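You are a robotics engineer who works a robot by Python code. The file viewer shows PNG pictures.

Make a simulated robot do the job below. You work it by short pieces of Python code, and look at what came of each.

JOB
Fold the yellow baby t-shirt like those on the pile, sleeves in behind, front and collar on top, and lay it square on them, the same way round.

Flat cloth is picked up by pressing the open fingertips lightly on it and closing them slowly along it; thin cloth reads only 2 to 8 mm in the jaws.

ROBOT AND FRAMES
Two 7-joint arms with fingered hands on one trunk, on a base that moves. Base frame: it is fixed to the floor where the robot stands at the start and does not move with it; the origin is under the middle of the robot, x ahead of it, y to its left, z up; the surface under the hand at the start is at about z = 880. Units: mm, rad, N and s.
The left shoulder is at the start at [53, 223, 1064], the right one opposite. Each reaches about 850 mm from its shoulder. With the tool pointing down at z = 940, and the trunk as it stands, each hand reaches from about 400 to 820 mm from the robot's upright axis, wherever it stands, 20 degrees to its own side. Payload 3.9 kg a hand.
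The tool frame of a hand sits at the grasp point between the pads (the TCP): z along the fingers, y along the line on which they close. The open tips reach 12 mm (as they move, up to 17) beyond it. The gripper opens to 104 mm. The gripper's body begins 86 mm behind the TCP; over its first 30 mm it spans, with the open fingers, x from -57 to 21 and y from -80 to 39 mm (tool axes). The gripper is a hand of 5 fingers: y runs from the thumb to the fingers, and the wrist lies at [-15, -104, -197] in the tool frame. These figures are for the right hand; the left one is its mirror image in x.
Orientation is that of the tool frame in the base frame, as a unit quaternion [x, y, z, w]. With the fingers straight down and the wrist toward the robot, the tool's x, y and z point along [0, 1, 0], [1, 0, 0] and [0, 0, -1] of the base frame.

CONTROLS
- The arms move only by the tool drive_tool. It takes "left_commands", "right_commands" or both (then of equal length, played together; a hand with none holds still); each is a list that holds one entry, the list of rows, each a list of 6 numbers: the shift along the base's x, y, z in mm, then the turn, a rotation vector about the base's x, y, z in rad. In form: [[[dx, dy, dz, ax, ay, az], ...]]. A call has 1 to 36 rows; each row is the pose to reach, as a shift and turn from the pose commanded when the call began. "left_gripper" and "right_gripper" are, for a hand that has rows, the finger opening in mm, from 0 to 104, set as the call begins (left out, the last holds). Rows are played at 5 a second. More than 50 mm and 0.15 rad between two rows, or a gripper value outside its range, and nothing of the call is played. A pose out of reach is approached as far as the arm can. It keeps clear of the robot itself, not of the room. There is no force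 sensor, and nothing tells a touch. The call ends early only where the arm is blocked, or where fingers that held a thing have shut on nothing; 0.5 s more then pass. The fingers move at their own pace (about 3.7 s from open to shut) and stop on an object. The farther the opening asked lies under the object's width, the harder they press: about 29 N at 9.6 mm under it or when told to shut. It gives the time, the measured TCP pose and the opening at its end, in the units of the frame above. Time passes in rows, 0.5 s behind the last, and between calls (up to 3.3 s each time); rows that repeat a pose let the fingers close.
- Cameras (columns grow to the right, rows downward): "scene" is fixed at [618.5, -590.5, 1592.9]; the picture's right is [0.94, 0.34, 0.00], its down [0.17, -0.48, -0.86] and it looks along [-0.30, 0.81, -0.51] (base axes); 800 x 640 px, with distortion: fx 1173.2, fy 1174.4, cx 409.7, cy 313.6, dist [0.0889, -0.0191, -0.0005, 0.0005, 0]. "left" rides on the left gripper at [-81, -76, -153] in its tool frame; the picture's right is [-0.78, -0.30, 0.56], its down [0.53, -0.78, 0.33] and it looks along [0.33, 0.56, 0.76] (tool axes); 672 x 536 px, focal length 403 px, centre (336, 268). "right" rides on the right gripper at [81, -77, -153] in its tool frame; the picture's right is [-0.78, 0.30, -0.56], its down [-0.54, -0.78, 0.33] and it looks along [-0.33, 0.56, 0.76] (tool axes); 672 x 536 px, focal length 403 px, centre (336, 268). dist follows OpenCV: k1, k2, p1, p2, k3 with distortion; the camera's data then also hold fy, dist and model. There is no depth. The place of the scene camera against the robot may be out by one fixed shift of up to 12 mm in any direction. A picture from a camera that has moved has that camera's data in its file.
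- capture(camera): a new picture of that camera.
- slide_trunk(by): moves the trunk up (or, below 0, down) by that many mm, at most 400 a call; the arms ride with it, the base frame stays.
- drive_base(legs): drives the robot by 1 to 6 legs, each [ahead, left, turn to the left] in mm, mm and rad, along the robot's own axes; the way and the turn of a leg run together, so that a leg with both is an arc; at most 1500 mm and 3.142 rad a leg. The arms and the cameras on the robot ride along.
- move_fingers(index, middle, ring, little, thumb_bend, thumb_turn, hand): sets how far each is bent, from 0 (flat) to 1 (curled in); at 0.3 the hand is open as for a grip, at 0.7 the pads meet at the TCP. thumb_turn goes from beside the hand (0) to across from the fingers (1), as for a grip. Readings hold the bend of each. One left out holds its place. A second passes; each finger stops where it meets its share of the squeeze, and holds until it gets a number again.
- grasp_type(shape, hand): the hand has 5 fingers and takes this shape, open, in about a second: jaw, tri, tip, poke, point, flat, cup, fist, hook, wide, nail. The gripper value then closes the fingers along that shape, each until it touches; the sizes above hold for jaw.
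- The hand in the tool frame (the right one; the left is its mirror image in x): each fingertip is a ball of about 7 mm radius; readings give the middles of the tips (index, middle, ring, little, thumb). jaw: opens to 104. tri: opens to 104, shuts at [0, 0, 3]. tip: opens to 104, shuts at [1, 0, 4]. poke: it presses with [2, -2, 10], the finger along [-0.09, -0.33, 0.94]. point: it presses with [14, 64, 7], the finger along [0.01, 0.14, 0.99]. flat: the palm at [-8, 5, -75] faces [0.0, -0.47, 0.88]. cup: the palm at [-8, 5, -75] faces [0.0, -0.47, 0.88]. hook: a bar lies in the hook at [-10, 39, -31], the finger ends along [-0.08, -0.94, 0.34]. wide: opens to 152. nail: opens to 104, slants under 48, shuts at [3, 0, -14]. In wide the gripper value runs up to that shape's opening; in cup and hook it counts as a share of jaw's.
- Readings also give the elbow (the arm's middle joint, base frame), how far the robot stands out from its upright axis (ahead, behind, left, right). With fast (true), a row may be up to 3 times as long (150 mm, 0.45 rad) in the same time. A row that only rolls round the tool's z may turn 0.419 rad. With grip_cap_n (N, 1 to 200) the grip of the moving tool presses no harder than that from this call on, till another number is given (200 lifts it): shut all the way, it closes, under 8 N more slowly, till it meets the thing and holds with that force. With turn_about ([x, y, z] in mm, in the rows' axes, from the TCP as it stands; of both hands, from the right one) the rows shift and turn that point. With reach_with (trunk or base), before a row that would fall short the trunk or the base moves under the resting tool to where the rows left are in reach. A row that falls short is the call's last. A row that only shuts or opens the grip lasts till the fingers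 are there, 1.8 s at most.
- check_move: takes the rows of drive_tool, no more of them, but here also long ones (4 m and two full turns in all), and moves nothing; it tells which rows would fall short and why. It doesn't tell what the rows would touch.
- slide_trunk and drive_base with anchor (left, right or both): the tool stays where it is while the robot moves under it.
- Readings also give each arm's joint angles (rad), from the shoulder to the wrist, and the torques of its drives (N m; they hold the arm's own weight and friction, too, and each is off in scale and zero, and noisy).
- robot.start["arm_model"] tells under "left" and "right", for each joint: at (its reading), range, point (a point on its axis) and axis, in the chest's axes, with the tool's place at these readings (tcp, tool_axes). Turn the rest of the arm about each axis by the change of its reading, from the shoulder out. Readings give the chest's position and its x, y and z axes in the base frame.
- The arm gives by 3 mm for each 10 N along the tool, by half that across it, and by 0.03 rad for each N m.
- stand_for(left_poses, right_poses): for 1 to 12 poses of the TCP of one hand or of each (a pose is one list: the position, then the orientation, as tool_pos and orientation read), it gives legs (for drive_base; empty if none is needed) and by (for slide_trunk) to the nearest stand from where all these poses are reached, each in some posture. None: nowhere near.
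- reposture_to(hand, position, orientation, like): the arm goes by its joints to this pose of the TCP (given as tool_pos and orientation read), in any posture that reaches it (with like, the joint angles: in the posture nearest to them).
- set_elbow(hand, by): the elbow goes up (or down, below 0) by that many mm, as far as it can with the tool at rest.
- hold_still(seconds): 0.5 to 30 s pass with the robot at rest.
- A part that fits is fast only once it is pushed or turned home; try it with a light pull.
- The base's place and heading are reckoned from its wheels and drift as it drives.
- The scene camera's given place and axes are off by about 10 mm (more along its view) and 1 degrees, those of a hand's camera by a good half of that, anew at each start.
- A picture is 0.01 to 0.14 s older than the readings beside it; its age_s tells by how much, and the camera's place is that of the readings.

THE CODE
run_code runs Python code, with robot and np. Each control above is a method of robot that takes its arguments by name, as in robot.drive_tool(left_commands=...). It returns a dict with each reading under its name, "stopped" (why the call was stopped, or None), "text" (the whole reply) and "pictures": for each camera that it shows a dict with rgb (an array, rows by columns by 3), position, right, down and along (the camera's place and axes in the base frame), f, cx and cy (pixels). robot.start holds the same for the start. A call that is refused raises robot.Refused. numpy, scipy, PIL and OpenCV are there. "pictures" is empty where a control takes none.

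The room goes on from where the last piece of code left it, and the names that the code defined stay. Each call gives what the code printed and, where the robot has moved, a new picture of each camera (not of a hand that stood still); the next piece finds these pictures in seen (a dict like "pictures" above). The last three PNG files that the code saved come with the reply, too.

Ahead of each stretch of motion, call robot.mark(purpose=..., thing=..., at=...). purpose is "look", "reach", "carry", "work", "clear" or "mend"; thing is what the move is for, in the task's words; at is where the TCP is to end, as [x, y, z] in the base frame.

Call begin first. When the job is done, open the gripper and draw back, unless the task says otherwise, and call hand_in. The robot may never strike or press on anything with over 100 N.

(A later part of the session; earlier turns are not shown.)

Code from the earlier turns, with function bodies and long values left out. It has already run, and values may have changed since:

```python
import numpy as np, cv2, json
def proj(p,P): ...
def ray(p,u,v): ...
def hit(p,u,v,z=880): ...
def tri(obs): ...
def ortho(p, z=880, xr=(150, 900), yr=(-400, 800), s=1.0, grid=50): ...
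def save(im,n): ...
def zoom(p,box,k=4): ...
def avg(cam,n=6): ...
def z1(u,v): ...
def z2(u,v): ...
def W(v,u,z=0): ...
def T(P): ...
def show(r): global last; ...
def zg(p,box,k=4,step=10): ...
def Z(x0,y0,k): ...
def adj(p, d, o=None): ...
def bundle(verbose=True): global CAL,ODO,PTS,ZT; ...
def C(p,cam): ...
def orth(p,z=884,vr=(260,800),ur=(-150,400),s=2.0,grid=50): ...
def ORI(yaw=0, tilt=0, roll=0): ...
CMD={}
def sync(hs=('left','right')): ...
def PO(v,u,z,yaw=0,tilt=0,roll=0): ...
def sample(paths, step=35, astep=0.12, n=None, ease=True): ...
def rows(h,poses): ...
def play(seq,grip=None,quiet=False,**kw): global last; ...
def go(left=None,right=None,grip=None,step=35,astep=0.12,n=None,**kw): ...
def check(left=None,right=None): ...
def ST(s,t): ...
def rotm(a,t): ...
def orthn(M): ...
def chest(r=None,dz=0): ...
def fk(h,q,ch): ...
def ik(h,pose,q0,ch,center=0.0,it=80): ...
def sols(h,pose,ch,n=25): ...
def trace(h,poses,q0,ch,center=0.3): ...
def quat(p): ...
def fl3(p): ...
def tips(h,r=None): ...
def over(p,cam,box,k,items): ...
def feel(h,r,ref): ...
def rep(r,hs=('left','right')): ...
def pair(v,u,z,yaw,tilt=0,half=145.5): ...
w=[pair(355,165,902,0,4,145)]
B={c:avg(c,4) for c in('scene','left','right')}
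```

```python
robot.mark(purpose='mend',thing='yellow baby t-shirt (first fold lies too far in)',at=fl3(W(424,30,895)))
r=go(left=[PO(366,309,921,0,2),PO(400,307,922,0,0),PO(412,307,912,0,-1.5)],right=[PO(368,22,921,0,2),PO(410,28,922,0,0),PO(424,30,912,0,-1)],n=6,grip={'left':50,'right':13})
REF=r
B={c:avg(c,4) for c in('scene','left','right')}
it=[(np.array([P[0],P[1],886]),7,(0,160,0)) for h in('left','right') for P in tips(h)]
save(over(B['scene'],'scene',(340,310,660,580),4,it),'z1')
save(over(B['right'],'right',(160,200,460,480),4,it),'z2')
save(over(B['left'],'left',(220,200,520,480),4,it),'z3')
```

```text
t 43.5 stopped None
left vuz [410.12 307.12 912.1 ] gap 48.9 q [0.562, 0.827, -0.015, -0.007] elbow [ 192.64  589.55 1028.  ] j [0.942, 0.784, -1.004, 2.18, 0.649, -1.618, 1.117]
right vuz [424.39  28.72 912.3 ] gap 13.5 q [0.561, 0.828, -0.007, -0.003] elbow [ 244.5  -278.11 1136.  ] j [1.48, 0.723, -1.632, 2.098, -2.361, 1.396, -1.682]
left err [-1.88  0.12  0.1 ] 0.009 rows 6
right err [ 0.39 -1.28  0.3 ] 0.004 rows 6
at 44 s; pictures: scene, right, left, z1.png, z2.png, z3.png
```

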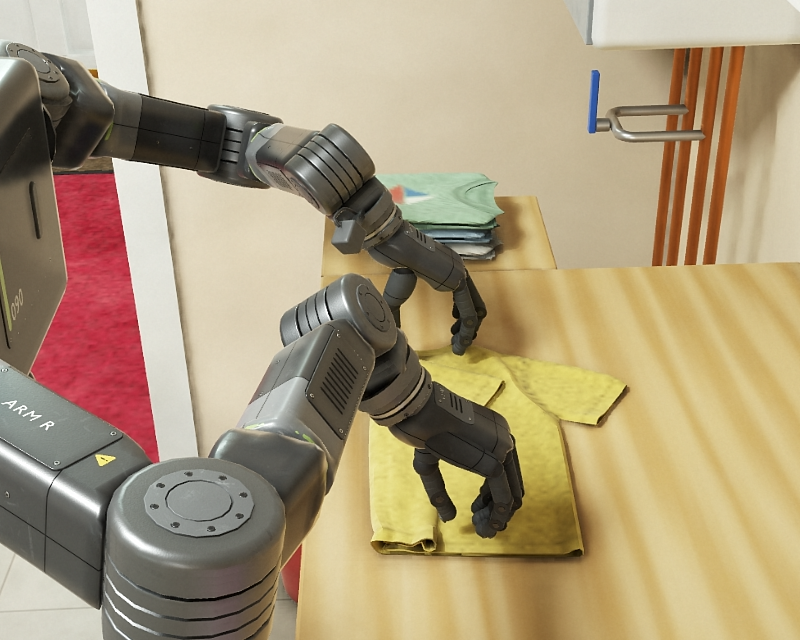

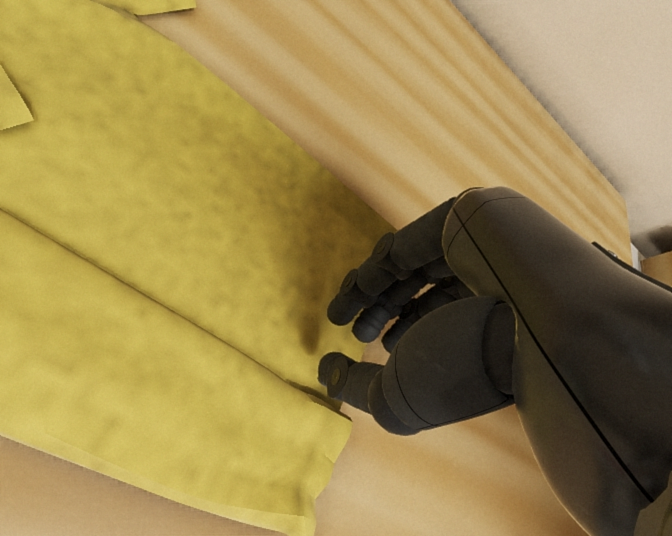

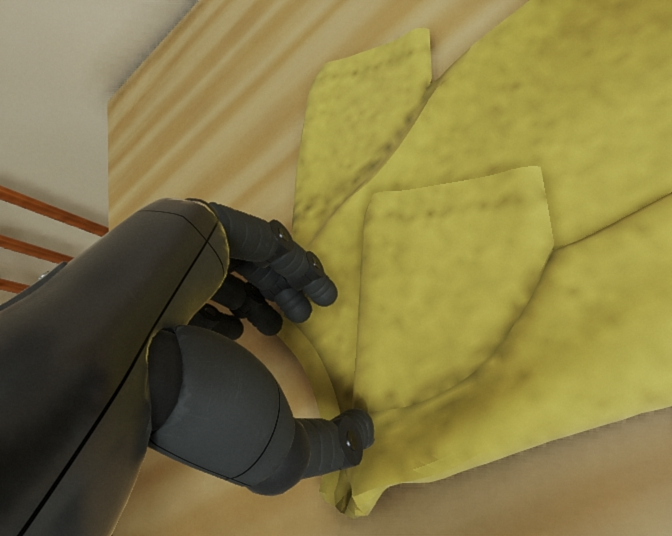

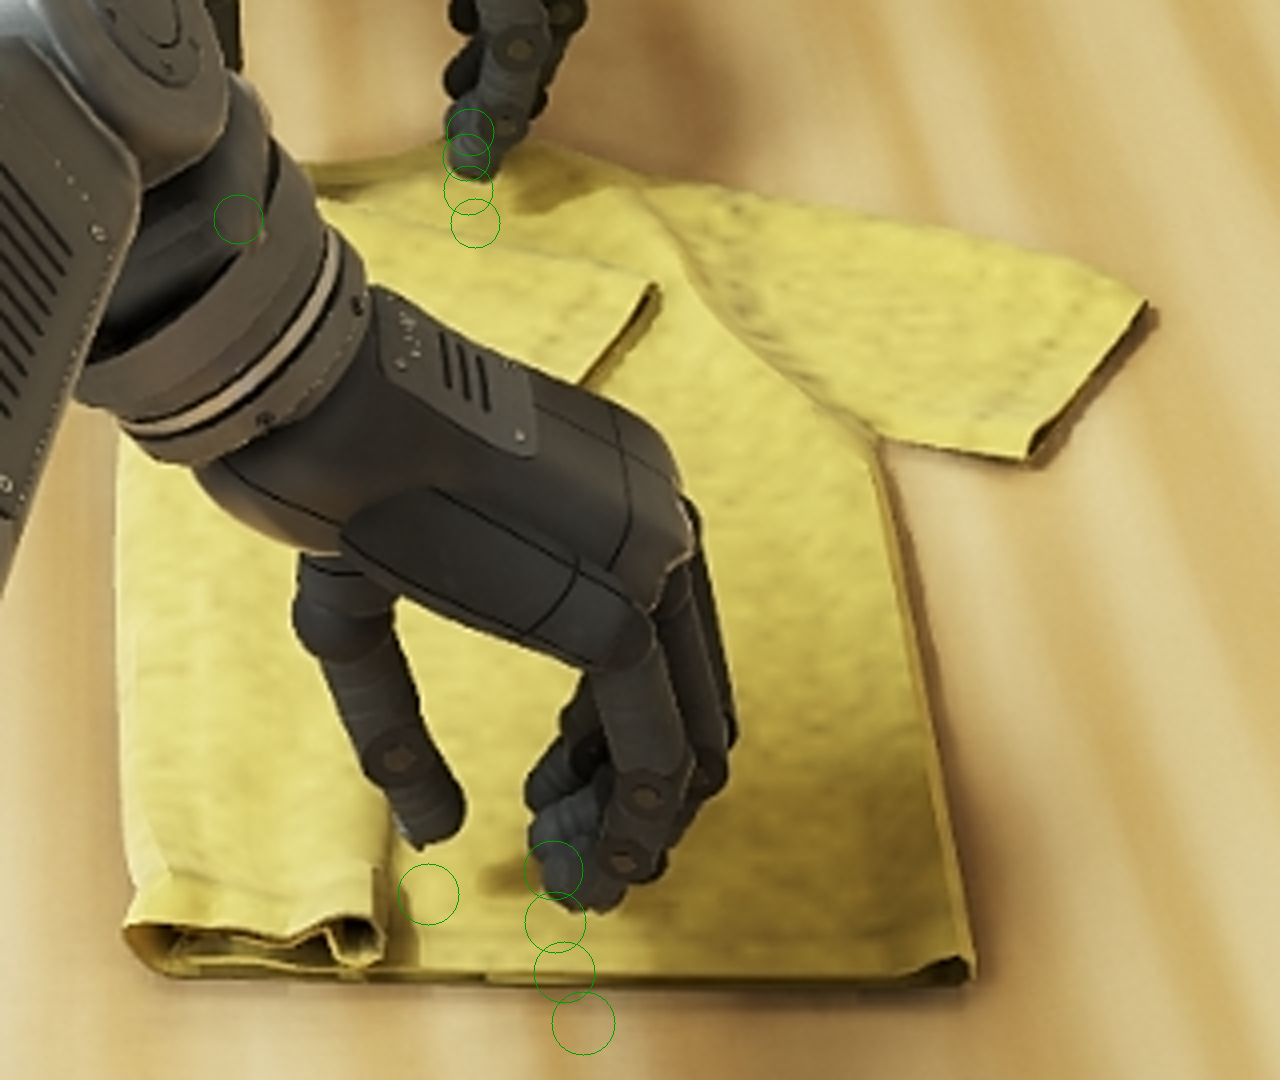

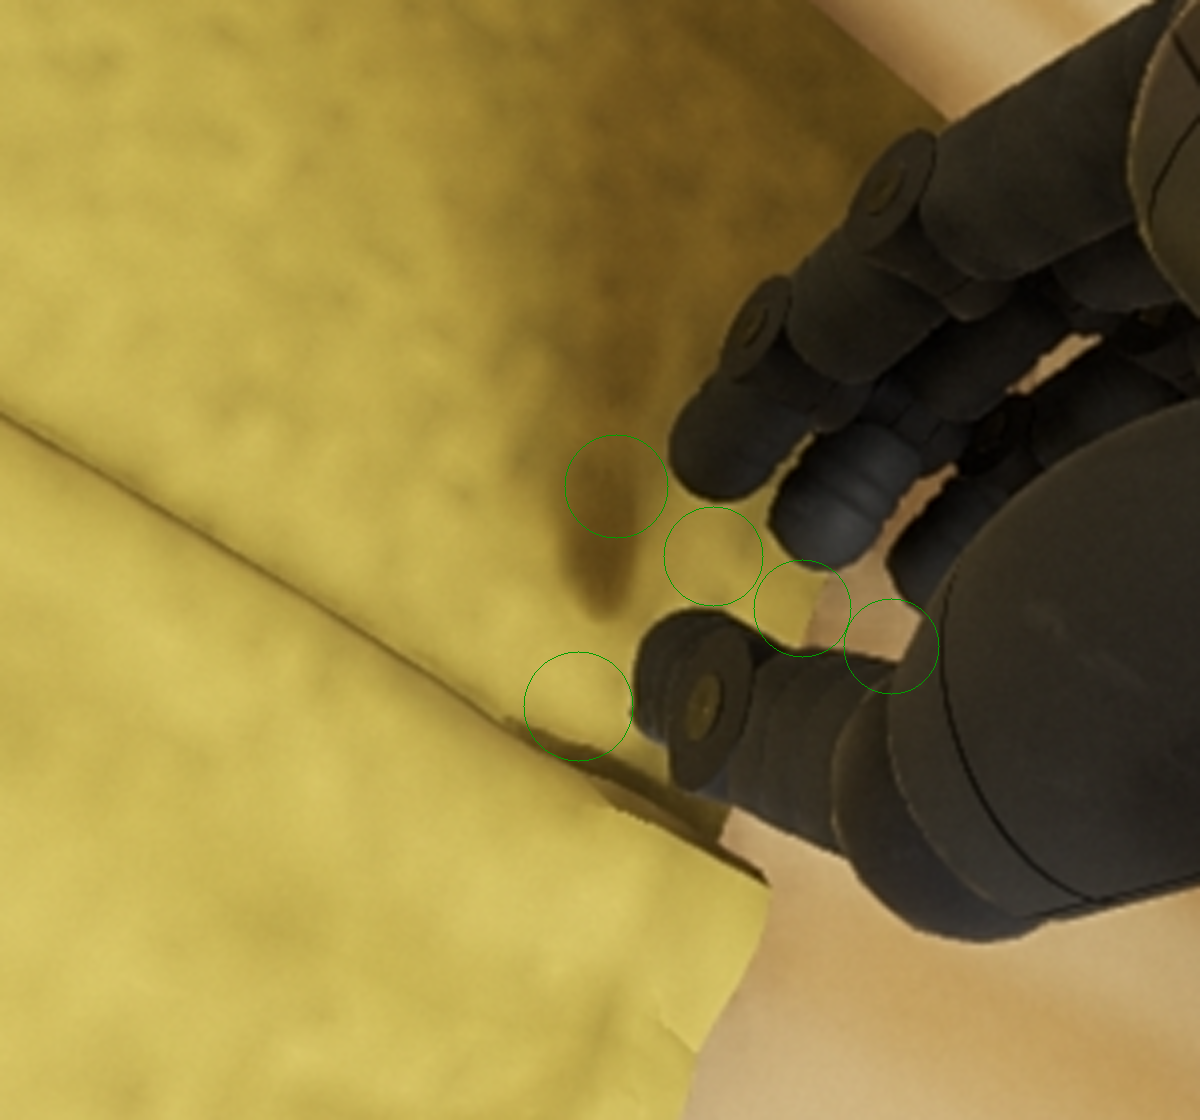

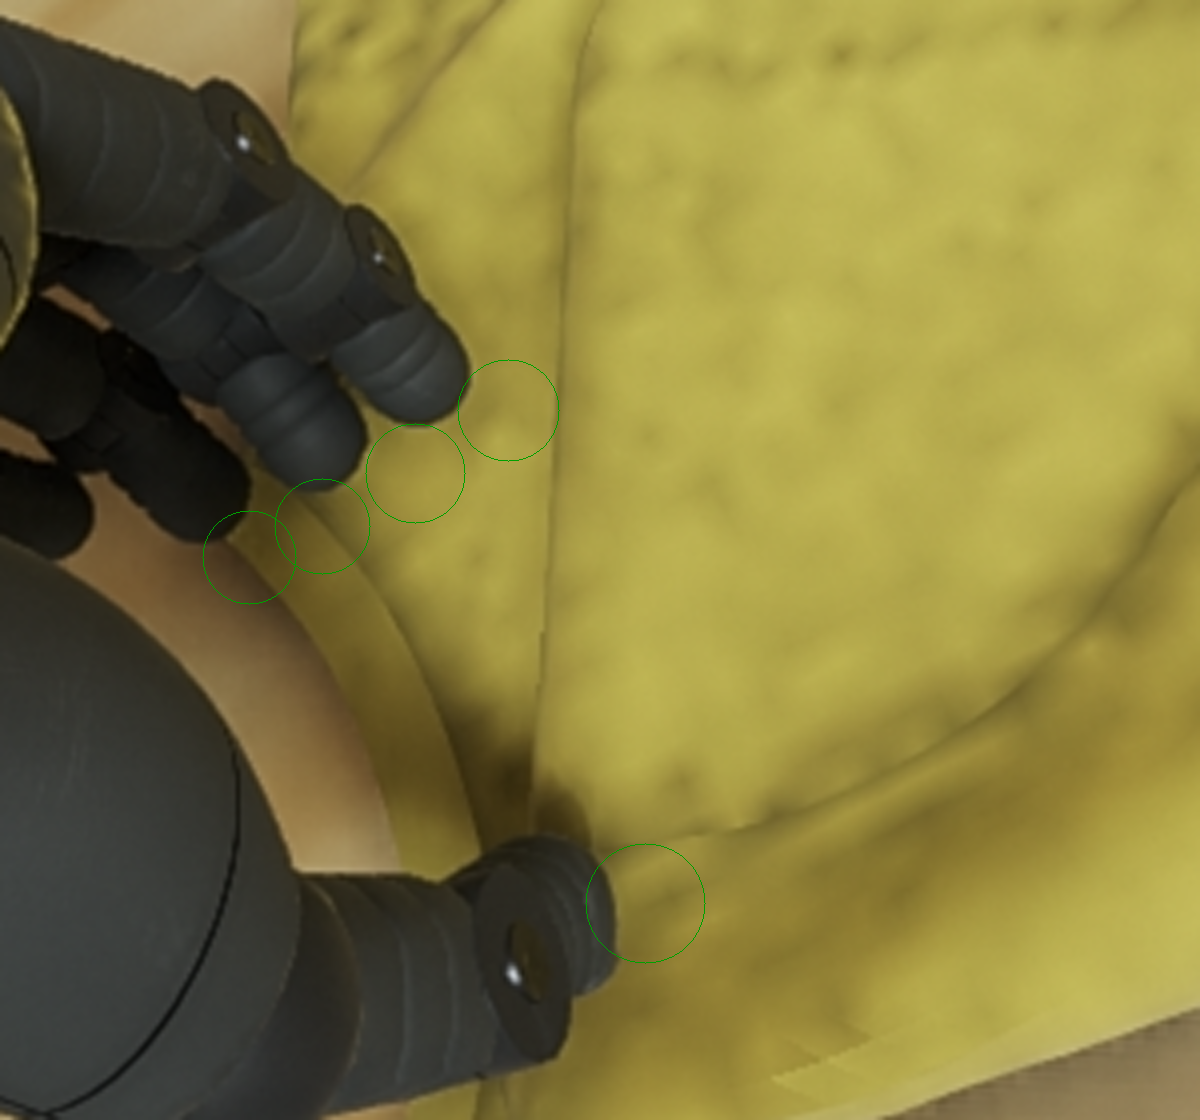

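```python
r=go(left=[PO(412,309,893.5,0,-1.5)],right=[PO(426,31,893,0,-1)],n=4); rep(r)
for h in CMD: print(T(tips(h)))
```

```text
t 44.8 stopped None
left vuz [409.82 309.07 894.9 ] gap 49.1 q [0.561, 0.827, -0.014, -0.007] elbow [ 185.76  591.21 1022.  ] j [0.906, 0.792, -1.019, 2.169, 0.607, -1.576, 1.117]
right vuz [426.14  30.39 893.8 ] gap 13.5 q [0.561, 0.828, -0.006, -0.003] elbow [ 245.61 -275.32 1126.  ] j [1.443, 0.71, -1.653, 2.075, -2.409, 1.372, -1.67]
left err [-2.18  0.07  1.4 ] 0.006 rows 4
right err [ 0.14 -0.61  0.8 ] 0.005 rows 4
left z 894.9 cmd 893.5 F [ 0.24 -0.1   2.25] dt [-0.6  -0.63 -0.72 -0.61  0.24 -0.19 -0.05] gap 49.1 tips [[-5.9, 32.3, 3.8], [10.8, 31.8, 3.4], [0.5, -32.6, 3.0]]
right z 893.8 cmd 893.0 F [0.85 0.06 0.8 ] dt [-0.28 -0.66 -0.41 -0.09  0.27  0.06 -0.02] gap 13.5 tips [[6.2, 13.1, 3.6], [-10.9, 13.1, 3.9], [0.1, -14.4, 2.5]]
[[441.99 303.15 890.12]
 [441.5  319.86 890.47]
 [442.2  336.87 893.58]
 [444.38 350.32 905.86]
 [377.14 309.56 892.91]]
[[439.18  36.6  890.02]
 [439.2   19.5  889.75]
 [439.66   3.4  893.07]
 [442.03 -12.87 904.97]
 [411.7   30.47 891.49]]
at 45 s; pictures: scene, right, left
```

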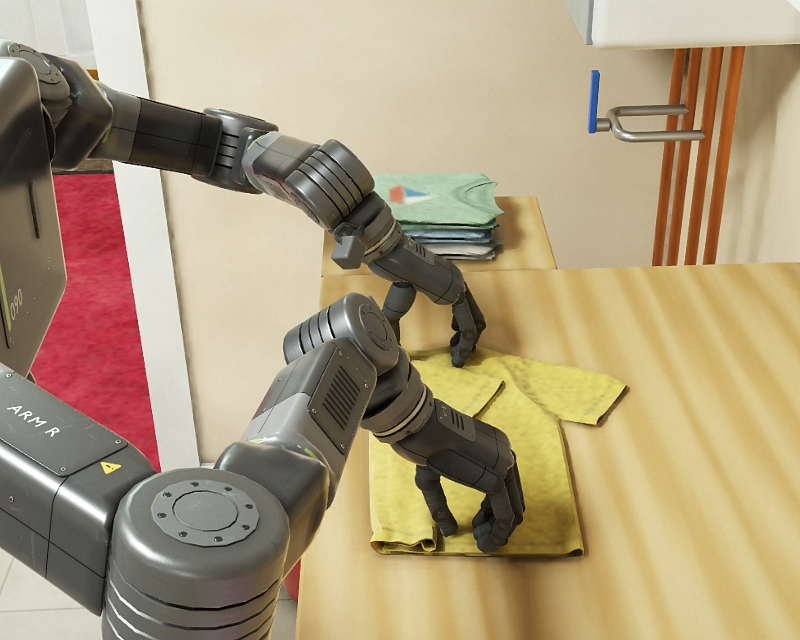

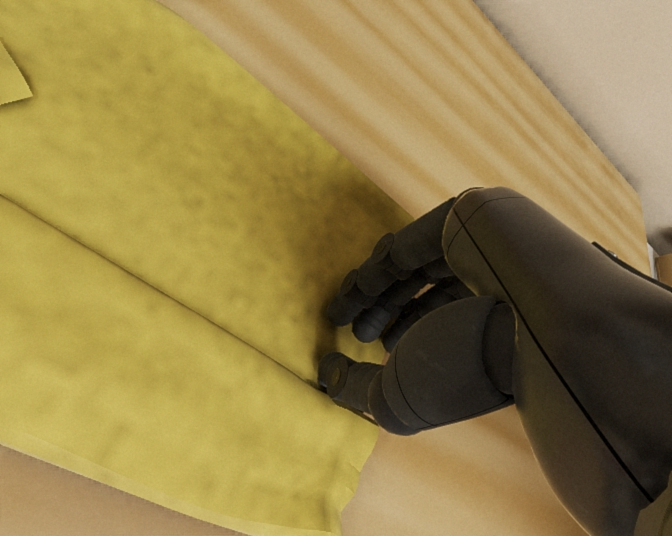

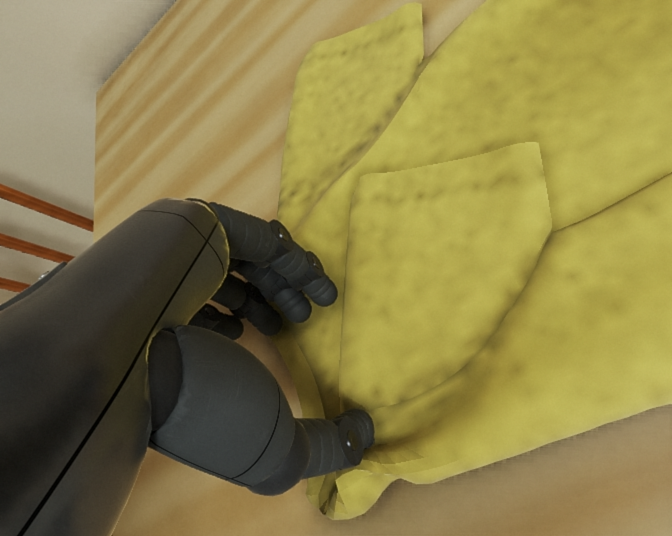

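```python
L=[PO(412-16*min(1,(i+1)/5.2),309,892.5,0,-1.2) for i in range(7)]
R=[PO(426-20*min(1,(i+1)/6.5),31,892,0,-0.8) for i in range(7)]
r=play({'left':L,'right':R},grip={'left':81,'right':53}); rep(r)
B={c:avg(c,4) for c in('scene','left','right')}
save(orth(C(B['scene'],'scene'),886,(290,670),(-40,400),2.6),'z1')
save(orth(C(B['left'],'left'),888,(290,670),(-40,400),2.6),'z2')
save(orth(C(B['right'],'right'),888,(290,670),(-40,400),2.6),'z3')
```

```text
t 46.7 stopped None
left vuz [394.33 309.64 893.9 ] gap 39.2 q [0.561, 0.828, -0.01, -0.004] elbow [ 178.88  598.26 1024.  ] j [0.895, 0.82, -1.044, 2.229, 0.588, -1.581, 1.161]
right vuz [405.93  29.93 893.3 ] gap 38.3 q [0.561, 0.828, -0.006, -0.003] elbow [ 241.9  -279.23 1124.  ] j [1.435, 0.728, -1.66, 2.147, -2.431, 1.408, -1.627]
left err [-1.67  0.64  1.4 ] 0.005 rows 7
right err [-0.07 -1.07  1.3 ] 0.002 rows 7
left z 893.9 cmd 892.5 F [ 0.8  -0.6   3.11] dt [-1.38 -0.48 -0.83 -0.82  0.4  -0.37 -0.07] gap 39.2 tips [[-5.9, 24.8, 4.5], [11.4, 28.7, 2.7], [-0.1, -21.9, 2.1]]
right z 893.3 cmd 892.0 F [2.14 0.84 0.28] dt [-0.41 -0.65 -0.72  0.34  0.44  0.23 -0.02] gap 38.3 tips [[6.2, 27.6, 4.7], [-11.3, 27.9, 3.2], [1.1, -20.3, 1.8]]
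at 47 s; pictures: scene, right, left, z1.png, z2.png, z3.png
```

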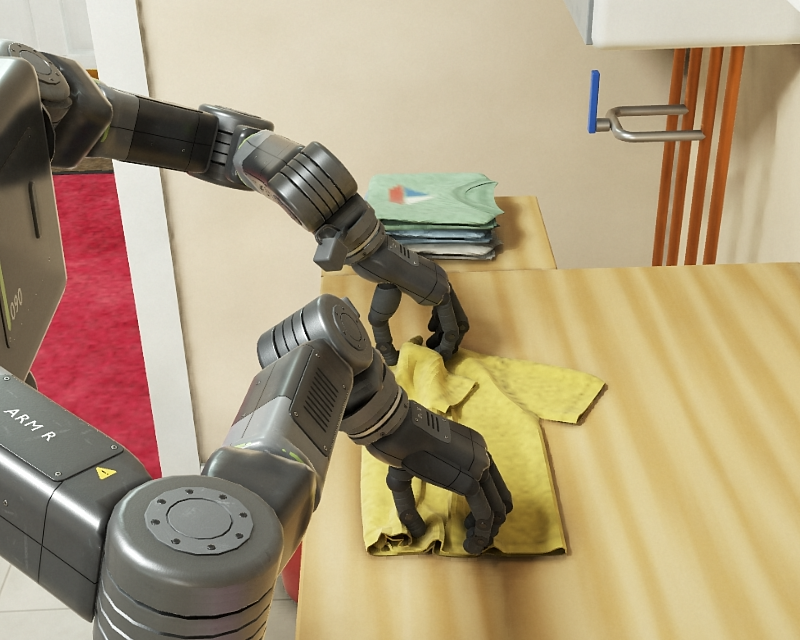

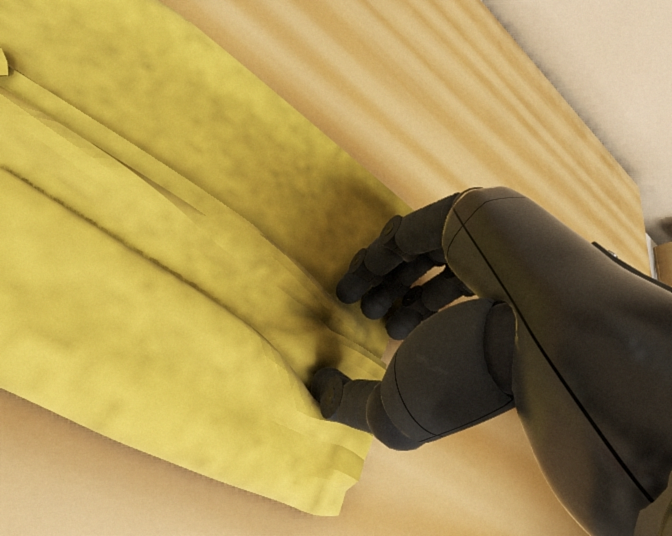

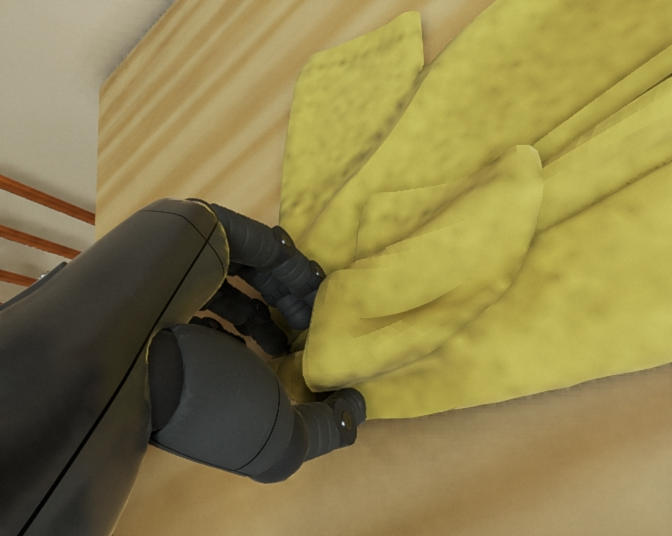

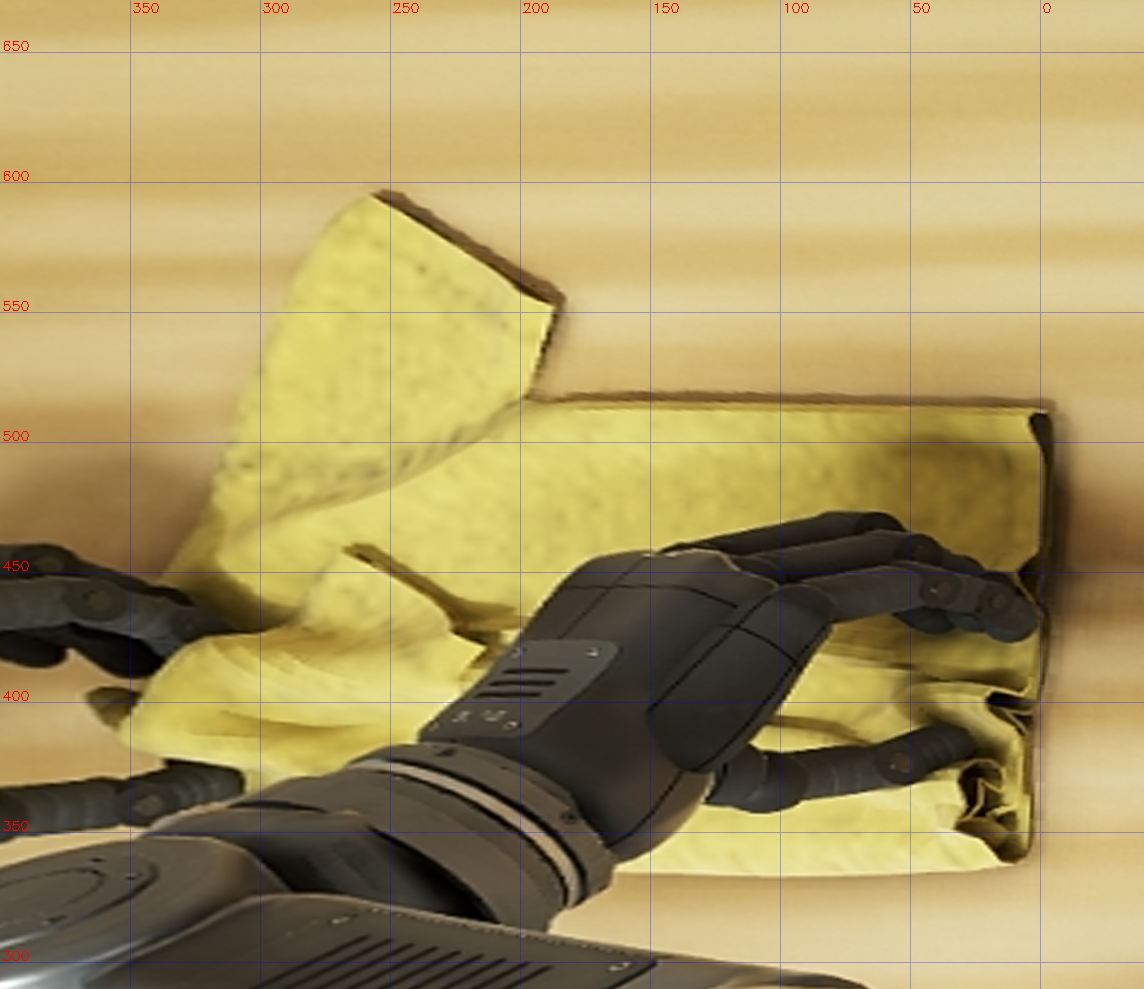

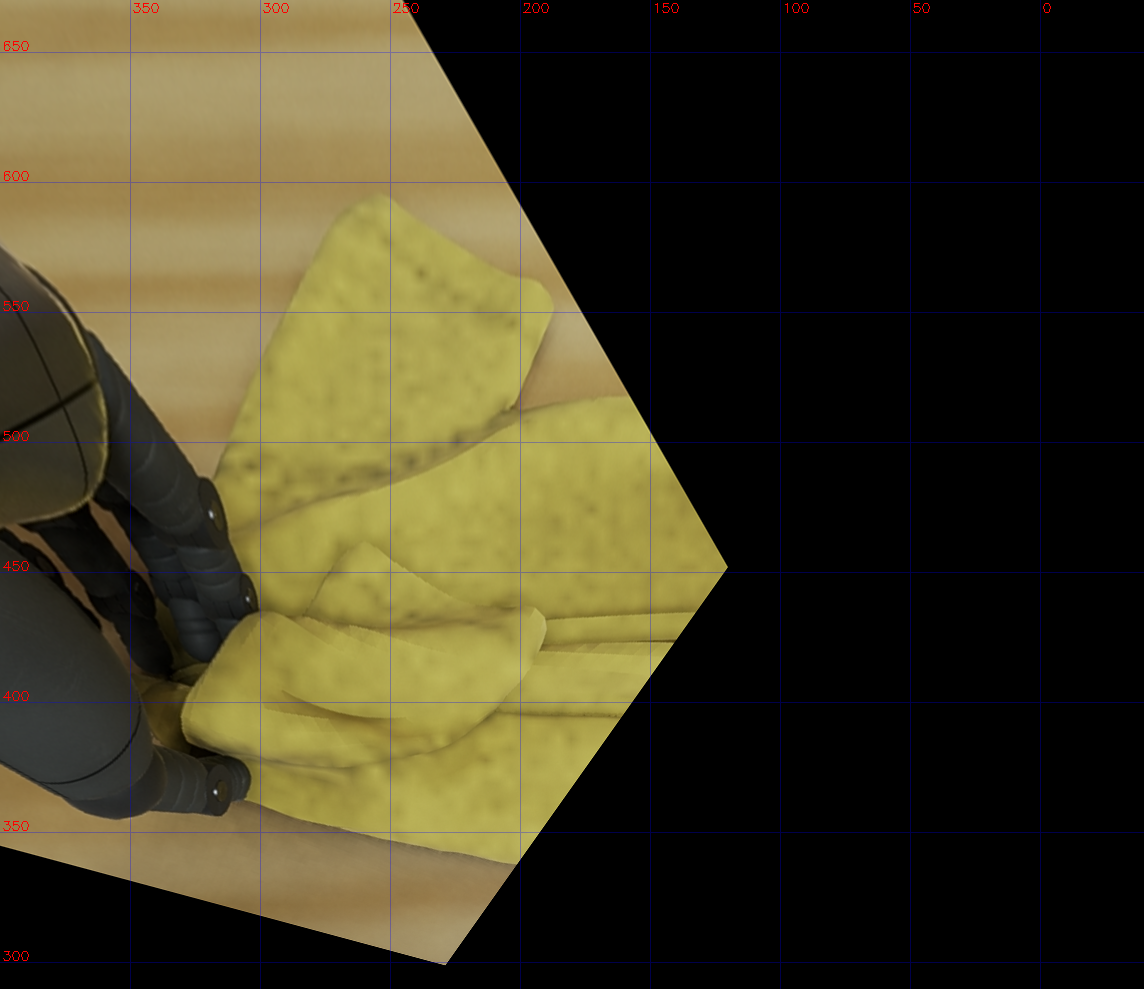

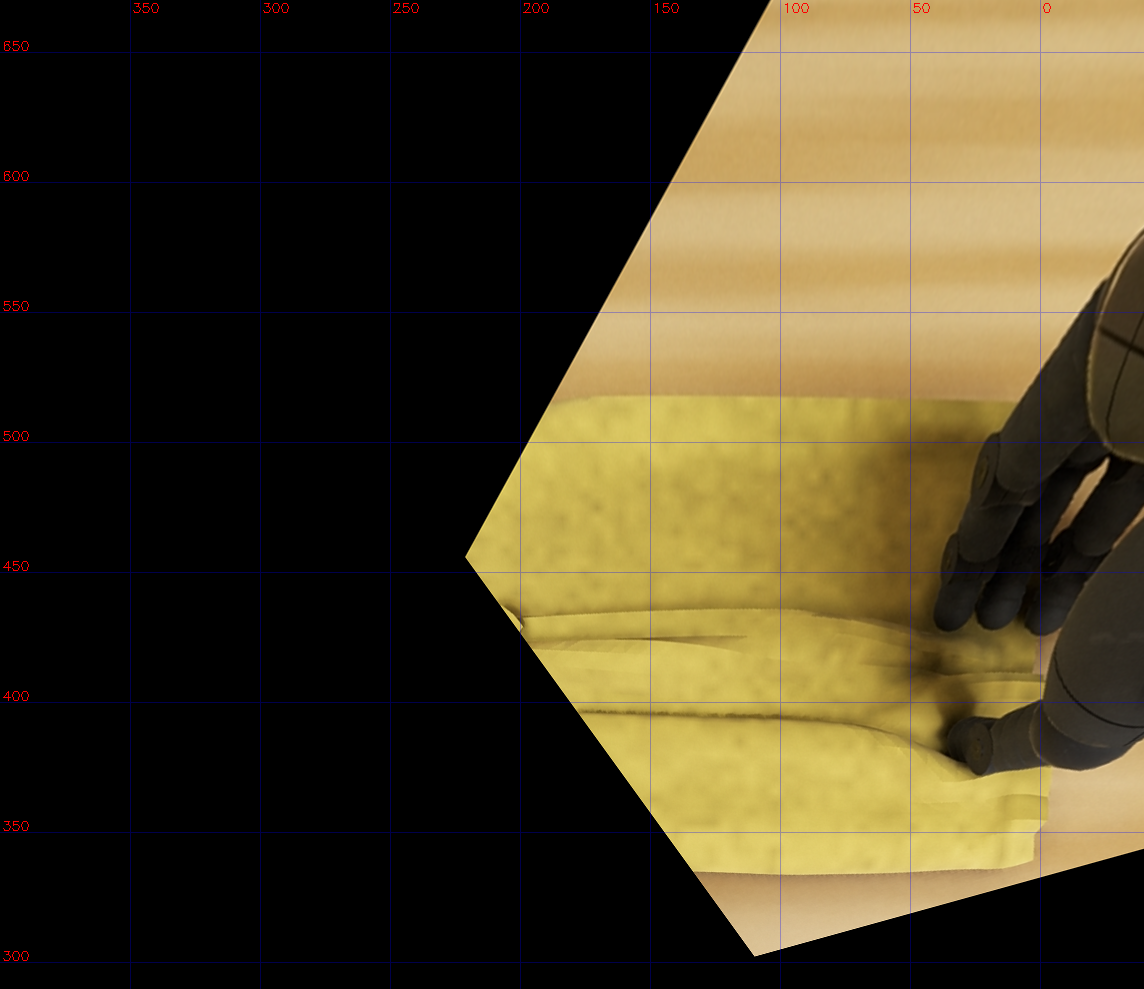

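```python
print(r['text'])
r2=robot.capture(camera='left'); print(r2['text'])
save(zoom(B['scene'],(340,310,660,580),4),'z1')
```

```text
time_s: 46.7
left_tool_pos: [251.9, 433.5, 893.9]
left_orientation: [0.561, 0.828, -0.01, -0.004]
left_finger_gap: 39.2
left_shape: jaw
left_bend: [0.56, 0.54, 0.57, 0.58, 0.57, 1.0]
left_fingertips: [[-5.9, 24.8, 4.5], [11.4, 28.7, 2.7], [28.0, 24.2, 0.5], [43.8, 24.8, -11.8], [-0.1, -21.9, 2.1]]
left_joint angles: [0.895, 0.82, -1.044, 2.229, 0.588, -1.581, 1.161]
left_joint torques: [10.96, 2.62, 4.66, 2.48, -0.3, 0.02, -0.13]
left_elbow: [-55.0, 622.0, 1024.0]
right_tool_pos: [366.1, 177.9, 893.3]
right_orientation: [0.561, 0.828, -0.006, -0.003]
right_finger_gap: 38.3
right_shape: jaw
right_bend: [0.55, 0.54, 0.58, 0.57, 0.58, 1.0]
right_fingertips: [[6.2, 27.6, 4.7], [-11.3, 27.9, 3.2], [-27.5, 24.3, 0.0], [-43.8, 26.0, -11.7], [1.1, -20.3, 1.8]]
right_joint angles: [1.435, 0.728, -1.66, 2.147, -2.431, 1.408, -1.627]
right_joint torques: [12.72, -0.02, 5.93, 1.38, -0.37, 0.16, 0.05]
right_elbow: [328.0, -170.0, 1124.0]
left joints allow a turn about the tool's z of: [4.189, -1.571]
right joints allow a turn about the tool's z of: [5.061, -0.873]
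trunk travel left (down, up): [-287.0, 104.0]
robot x, y, heading: [-83.6, 126.9, 0.372]
stands out: [500.0, 380.0, 520.0, 490.0]
chest position: [-99.6, 121.1, 1175.6]
chest axes: [[0.9312, 0.3622, -0.0414], [-0.3625, 0.932, -0.0001], [0.0386, 0.0152, 0.9991]]
taken
at 47 s; pictures: z1.png
```

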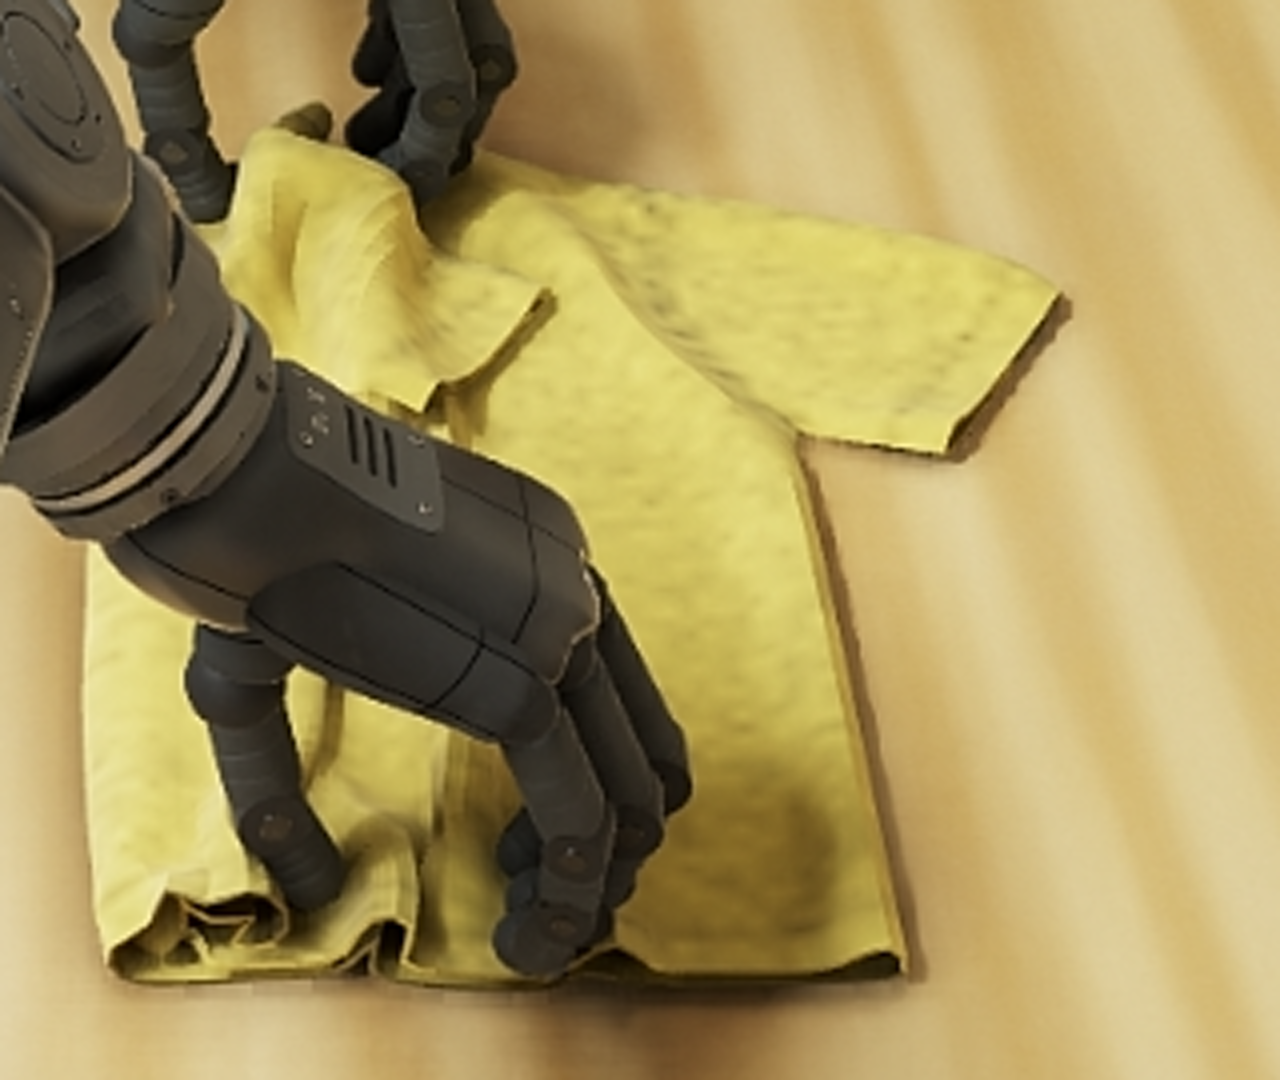

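```python
print(r2.keys())
B2={c:avg(c,3) for c in('scene','left','right')}
save(np.hstack([B2['left']['rgb'],B2['right']['rgb']]),'z1')
save(zoom(B2['scene'],(340,310,660,580),4),'z2')
```

```text
dict_keys(['stopped', 'text', 'taken', 'pictures'])
at 47 s; pictures: z1.png, z2.png
```

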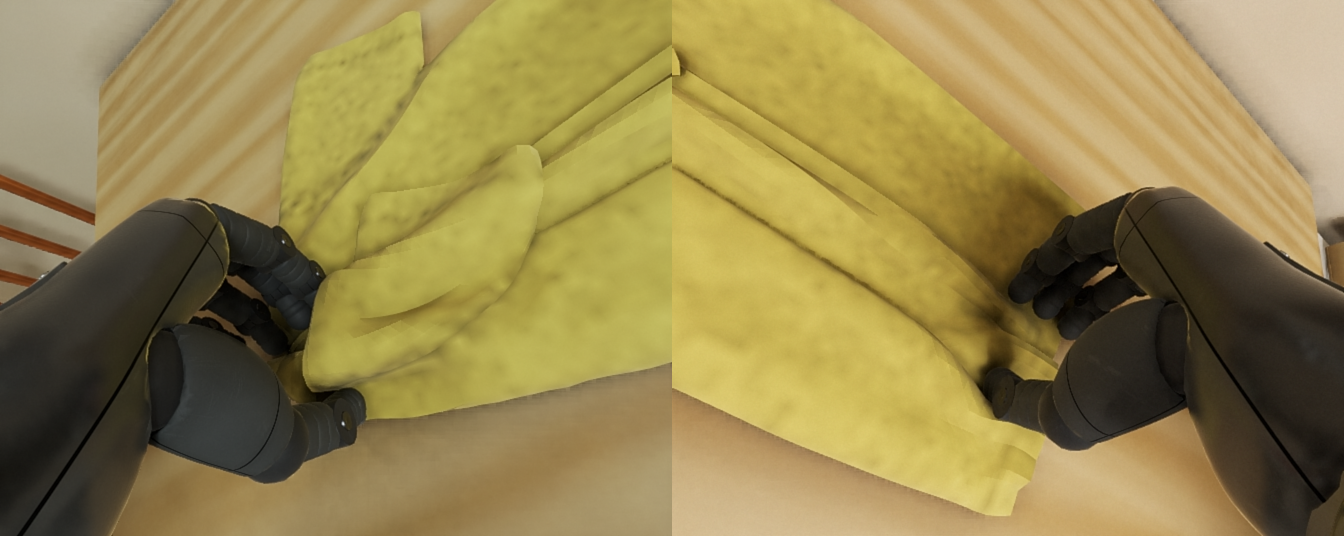

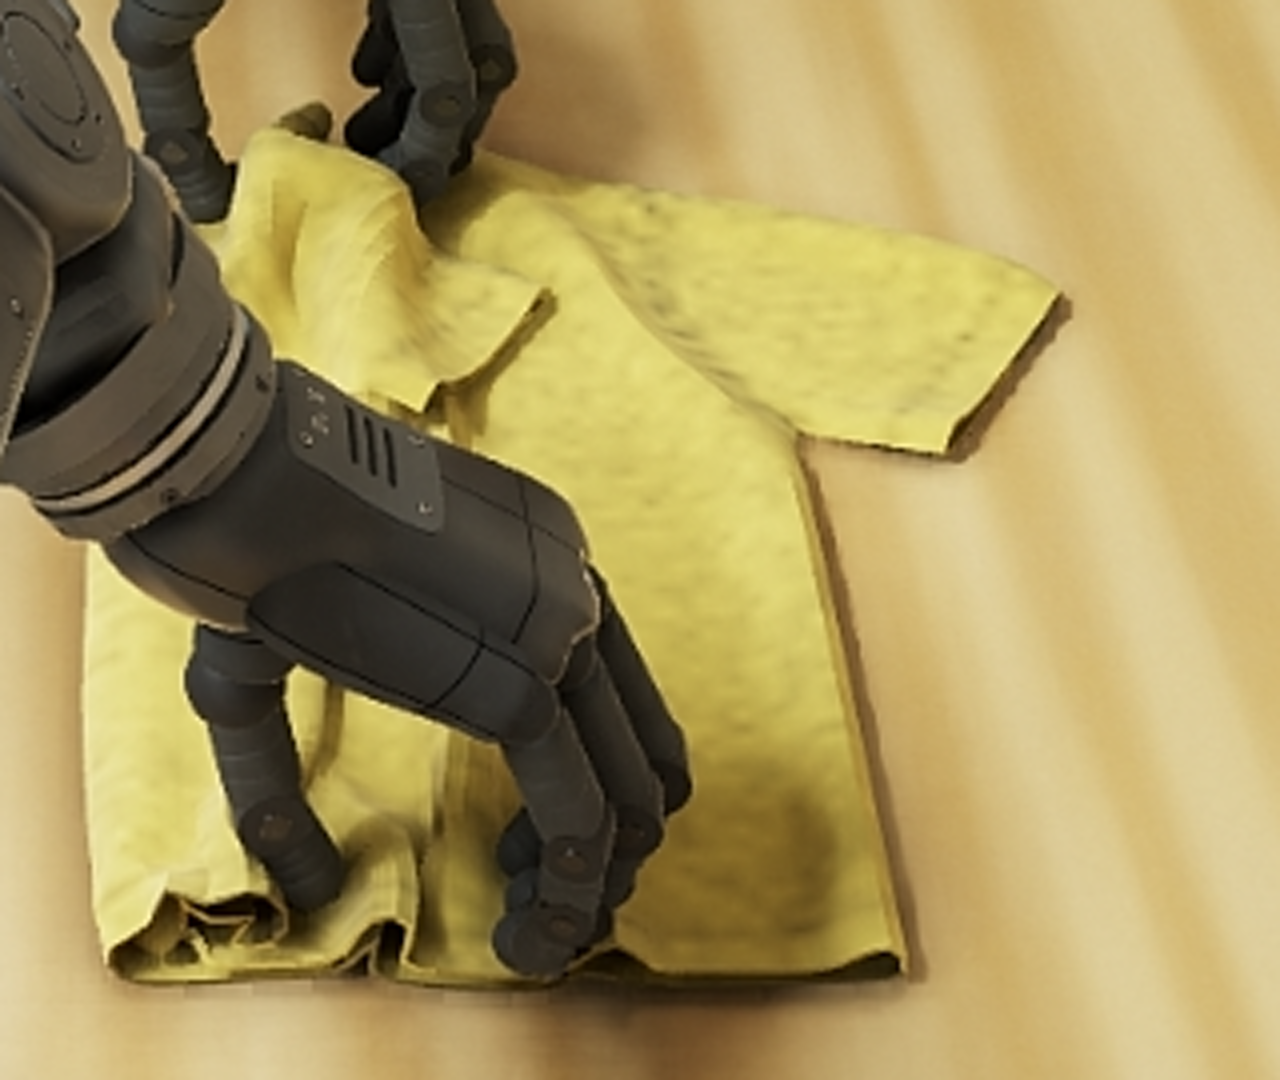

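```python
robot.mark(purpose='mend',thing='yellow baby t-shirt (take the far side to hang it out flat)',at=fl3(W(495,22,893)))
r=go(left=[PO(396,309,925,0,-1),PO(450,298,940,-10,0),PO(535,278,922,-22,0)],right=[PO(407,31,922,0,-1),PO(450,26,935,0,0),PO(497,22,920,0,0)],n=9,grip={'left':42,'right':30})
B={c:avg(c,4) for c in('scene','left','right')}
save(orth(C(B['scene'],'scene'),886,(290,670),(-40,400),2.6),'z1')
```

```text
t 48.3 stopped stopped in row 4 (right hand): the held thing left the tool; the commanded pose is now the measured one
left vuz [419.34 304.32 936.2 ] gap 42.1 q [0.599, 0.801, -0.007, -0.003] elbow [ 198.2   592.72 1041.  ] j [0.997, 0.794, -0.981, 2.171, 0.723, -1.583, 1.021]
right vuz [428.39  27.67 931.9 ] gap 28.1 q [0.561, 0.828, -0.004, 0.0] elbow [ 244.13 -279.04 1145.  ] j [1.51, 0.728, -1.602, 2.103, -2.323, 1.417, -1.703]
left err [-115.66   26.32   14.2 ] 0.292 rows 9
right err [-68.61   5.67  11.9 ] 0.008 rows 9
time_s: 48.3
left_tool_pos: [277.1, 437.8, 936.2]
left_orientation: [0.599, 0.801, -0.007, -0.003]
left_finger_gap: 42.1
left_shape: jaw
left_bend: [0.54, 0.54, 0.54, 0.54, 0.55, 1.0]
left_fingertips: [[-5.6, 28.0, 3.8], [10.8, 27.6, 2.5], [28.5, 28.1, -0.1], [43.0, 30.6, -12.1], [0.7, -29.0, 3.9]]
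left_joint angles: [0.997, 0.794, -0.981, 2.171, 0.723, -1.583, 1.021]
left_joint torques: [13.07, 2.85, 5.71, 2.83, -0.72, 0.47, -0.04]
left_elbow: [-35.0, 624.0, 1041.0]
right_tool_pos: [387.8, 184.1, 931.9]
right_orientation: [0.561, 0.828, -0.004, 0.0]
right_finger_gap: 28.1
right_shape: jaw
right_bend: [0.59, 0.58, 0.59, 0.58, 0.59, 1.0]
right_fingertips: [[6.0, 20.9, 4.1], [-11.2, 21.9, 3.7], [-27.9, 22.9, 0.2], [-42.5, 25.1, -12.7], [-0.1, -23.2, 2.0]]
right_joint angles: [1.51, 0.728, -1.602, 2.103, -2.323, 1.417, -1.703]
right_joint torques: [13.15, -0.01, 6.56, 1.03, -0.81, -0.09, 0.08]
right_elbow: [330.0, -169.0, 1145.0]
left joints allow a turn about the tool's z of: [3.84, -1.92]
right joints allow a turn about the tool's z of: [5.236, -0.873]
trunk travel left (down, up): [-287.0, 104.0]
robot x, y, heading: [-83.7, 126.9, 0.372]
stands out: [520.0, 370.0, 520.0, 490.0]
chest position: [-98.6, 121.5, 1175.6]
chest axes: [[0.9311, 0.3622, -0.0424], [-0.3625, 0.932, -0.0001], [0.0395, 0.0155, 0.9991]]
stopped in row 4 (right hand): the held thing left the tool; the commanded pose is now the measured one
at 48 s; pictures: scene, right, left, z1.png
```

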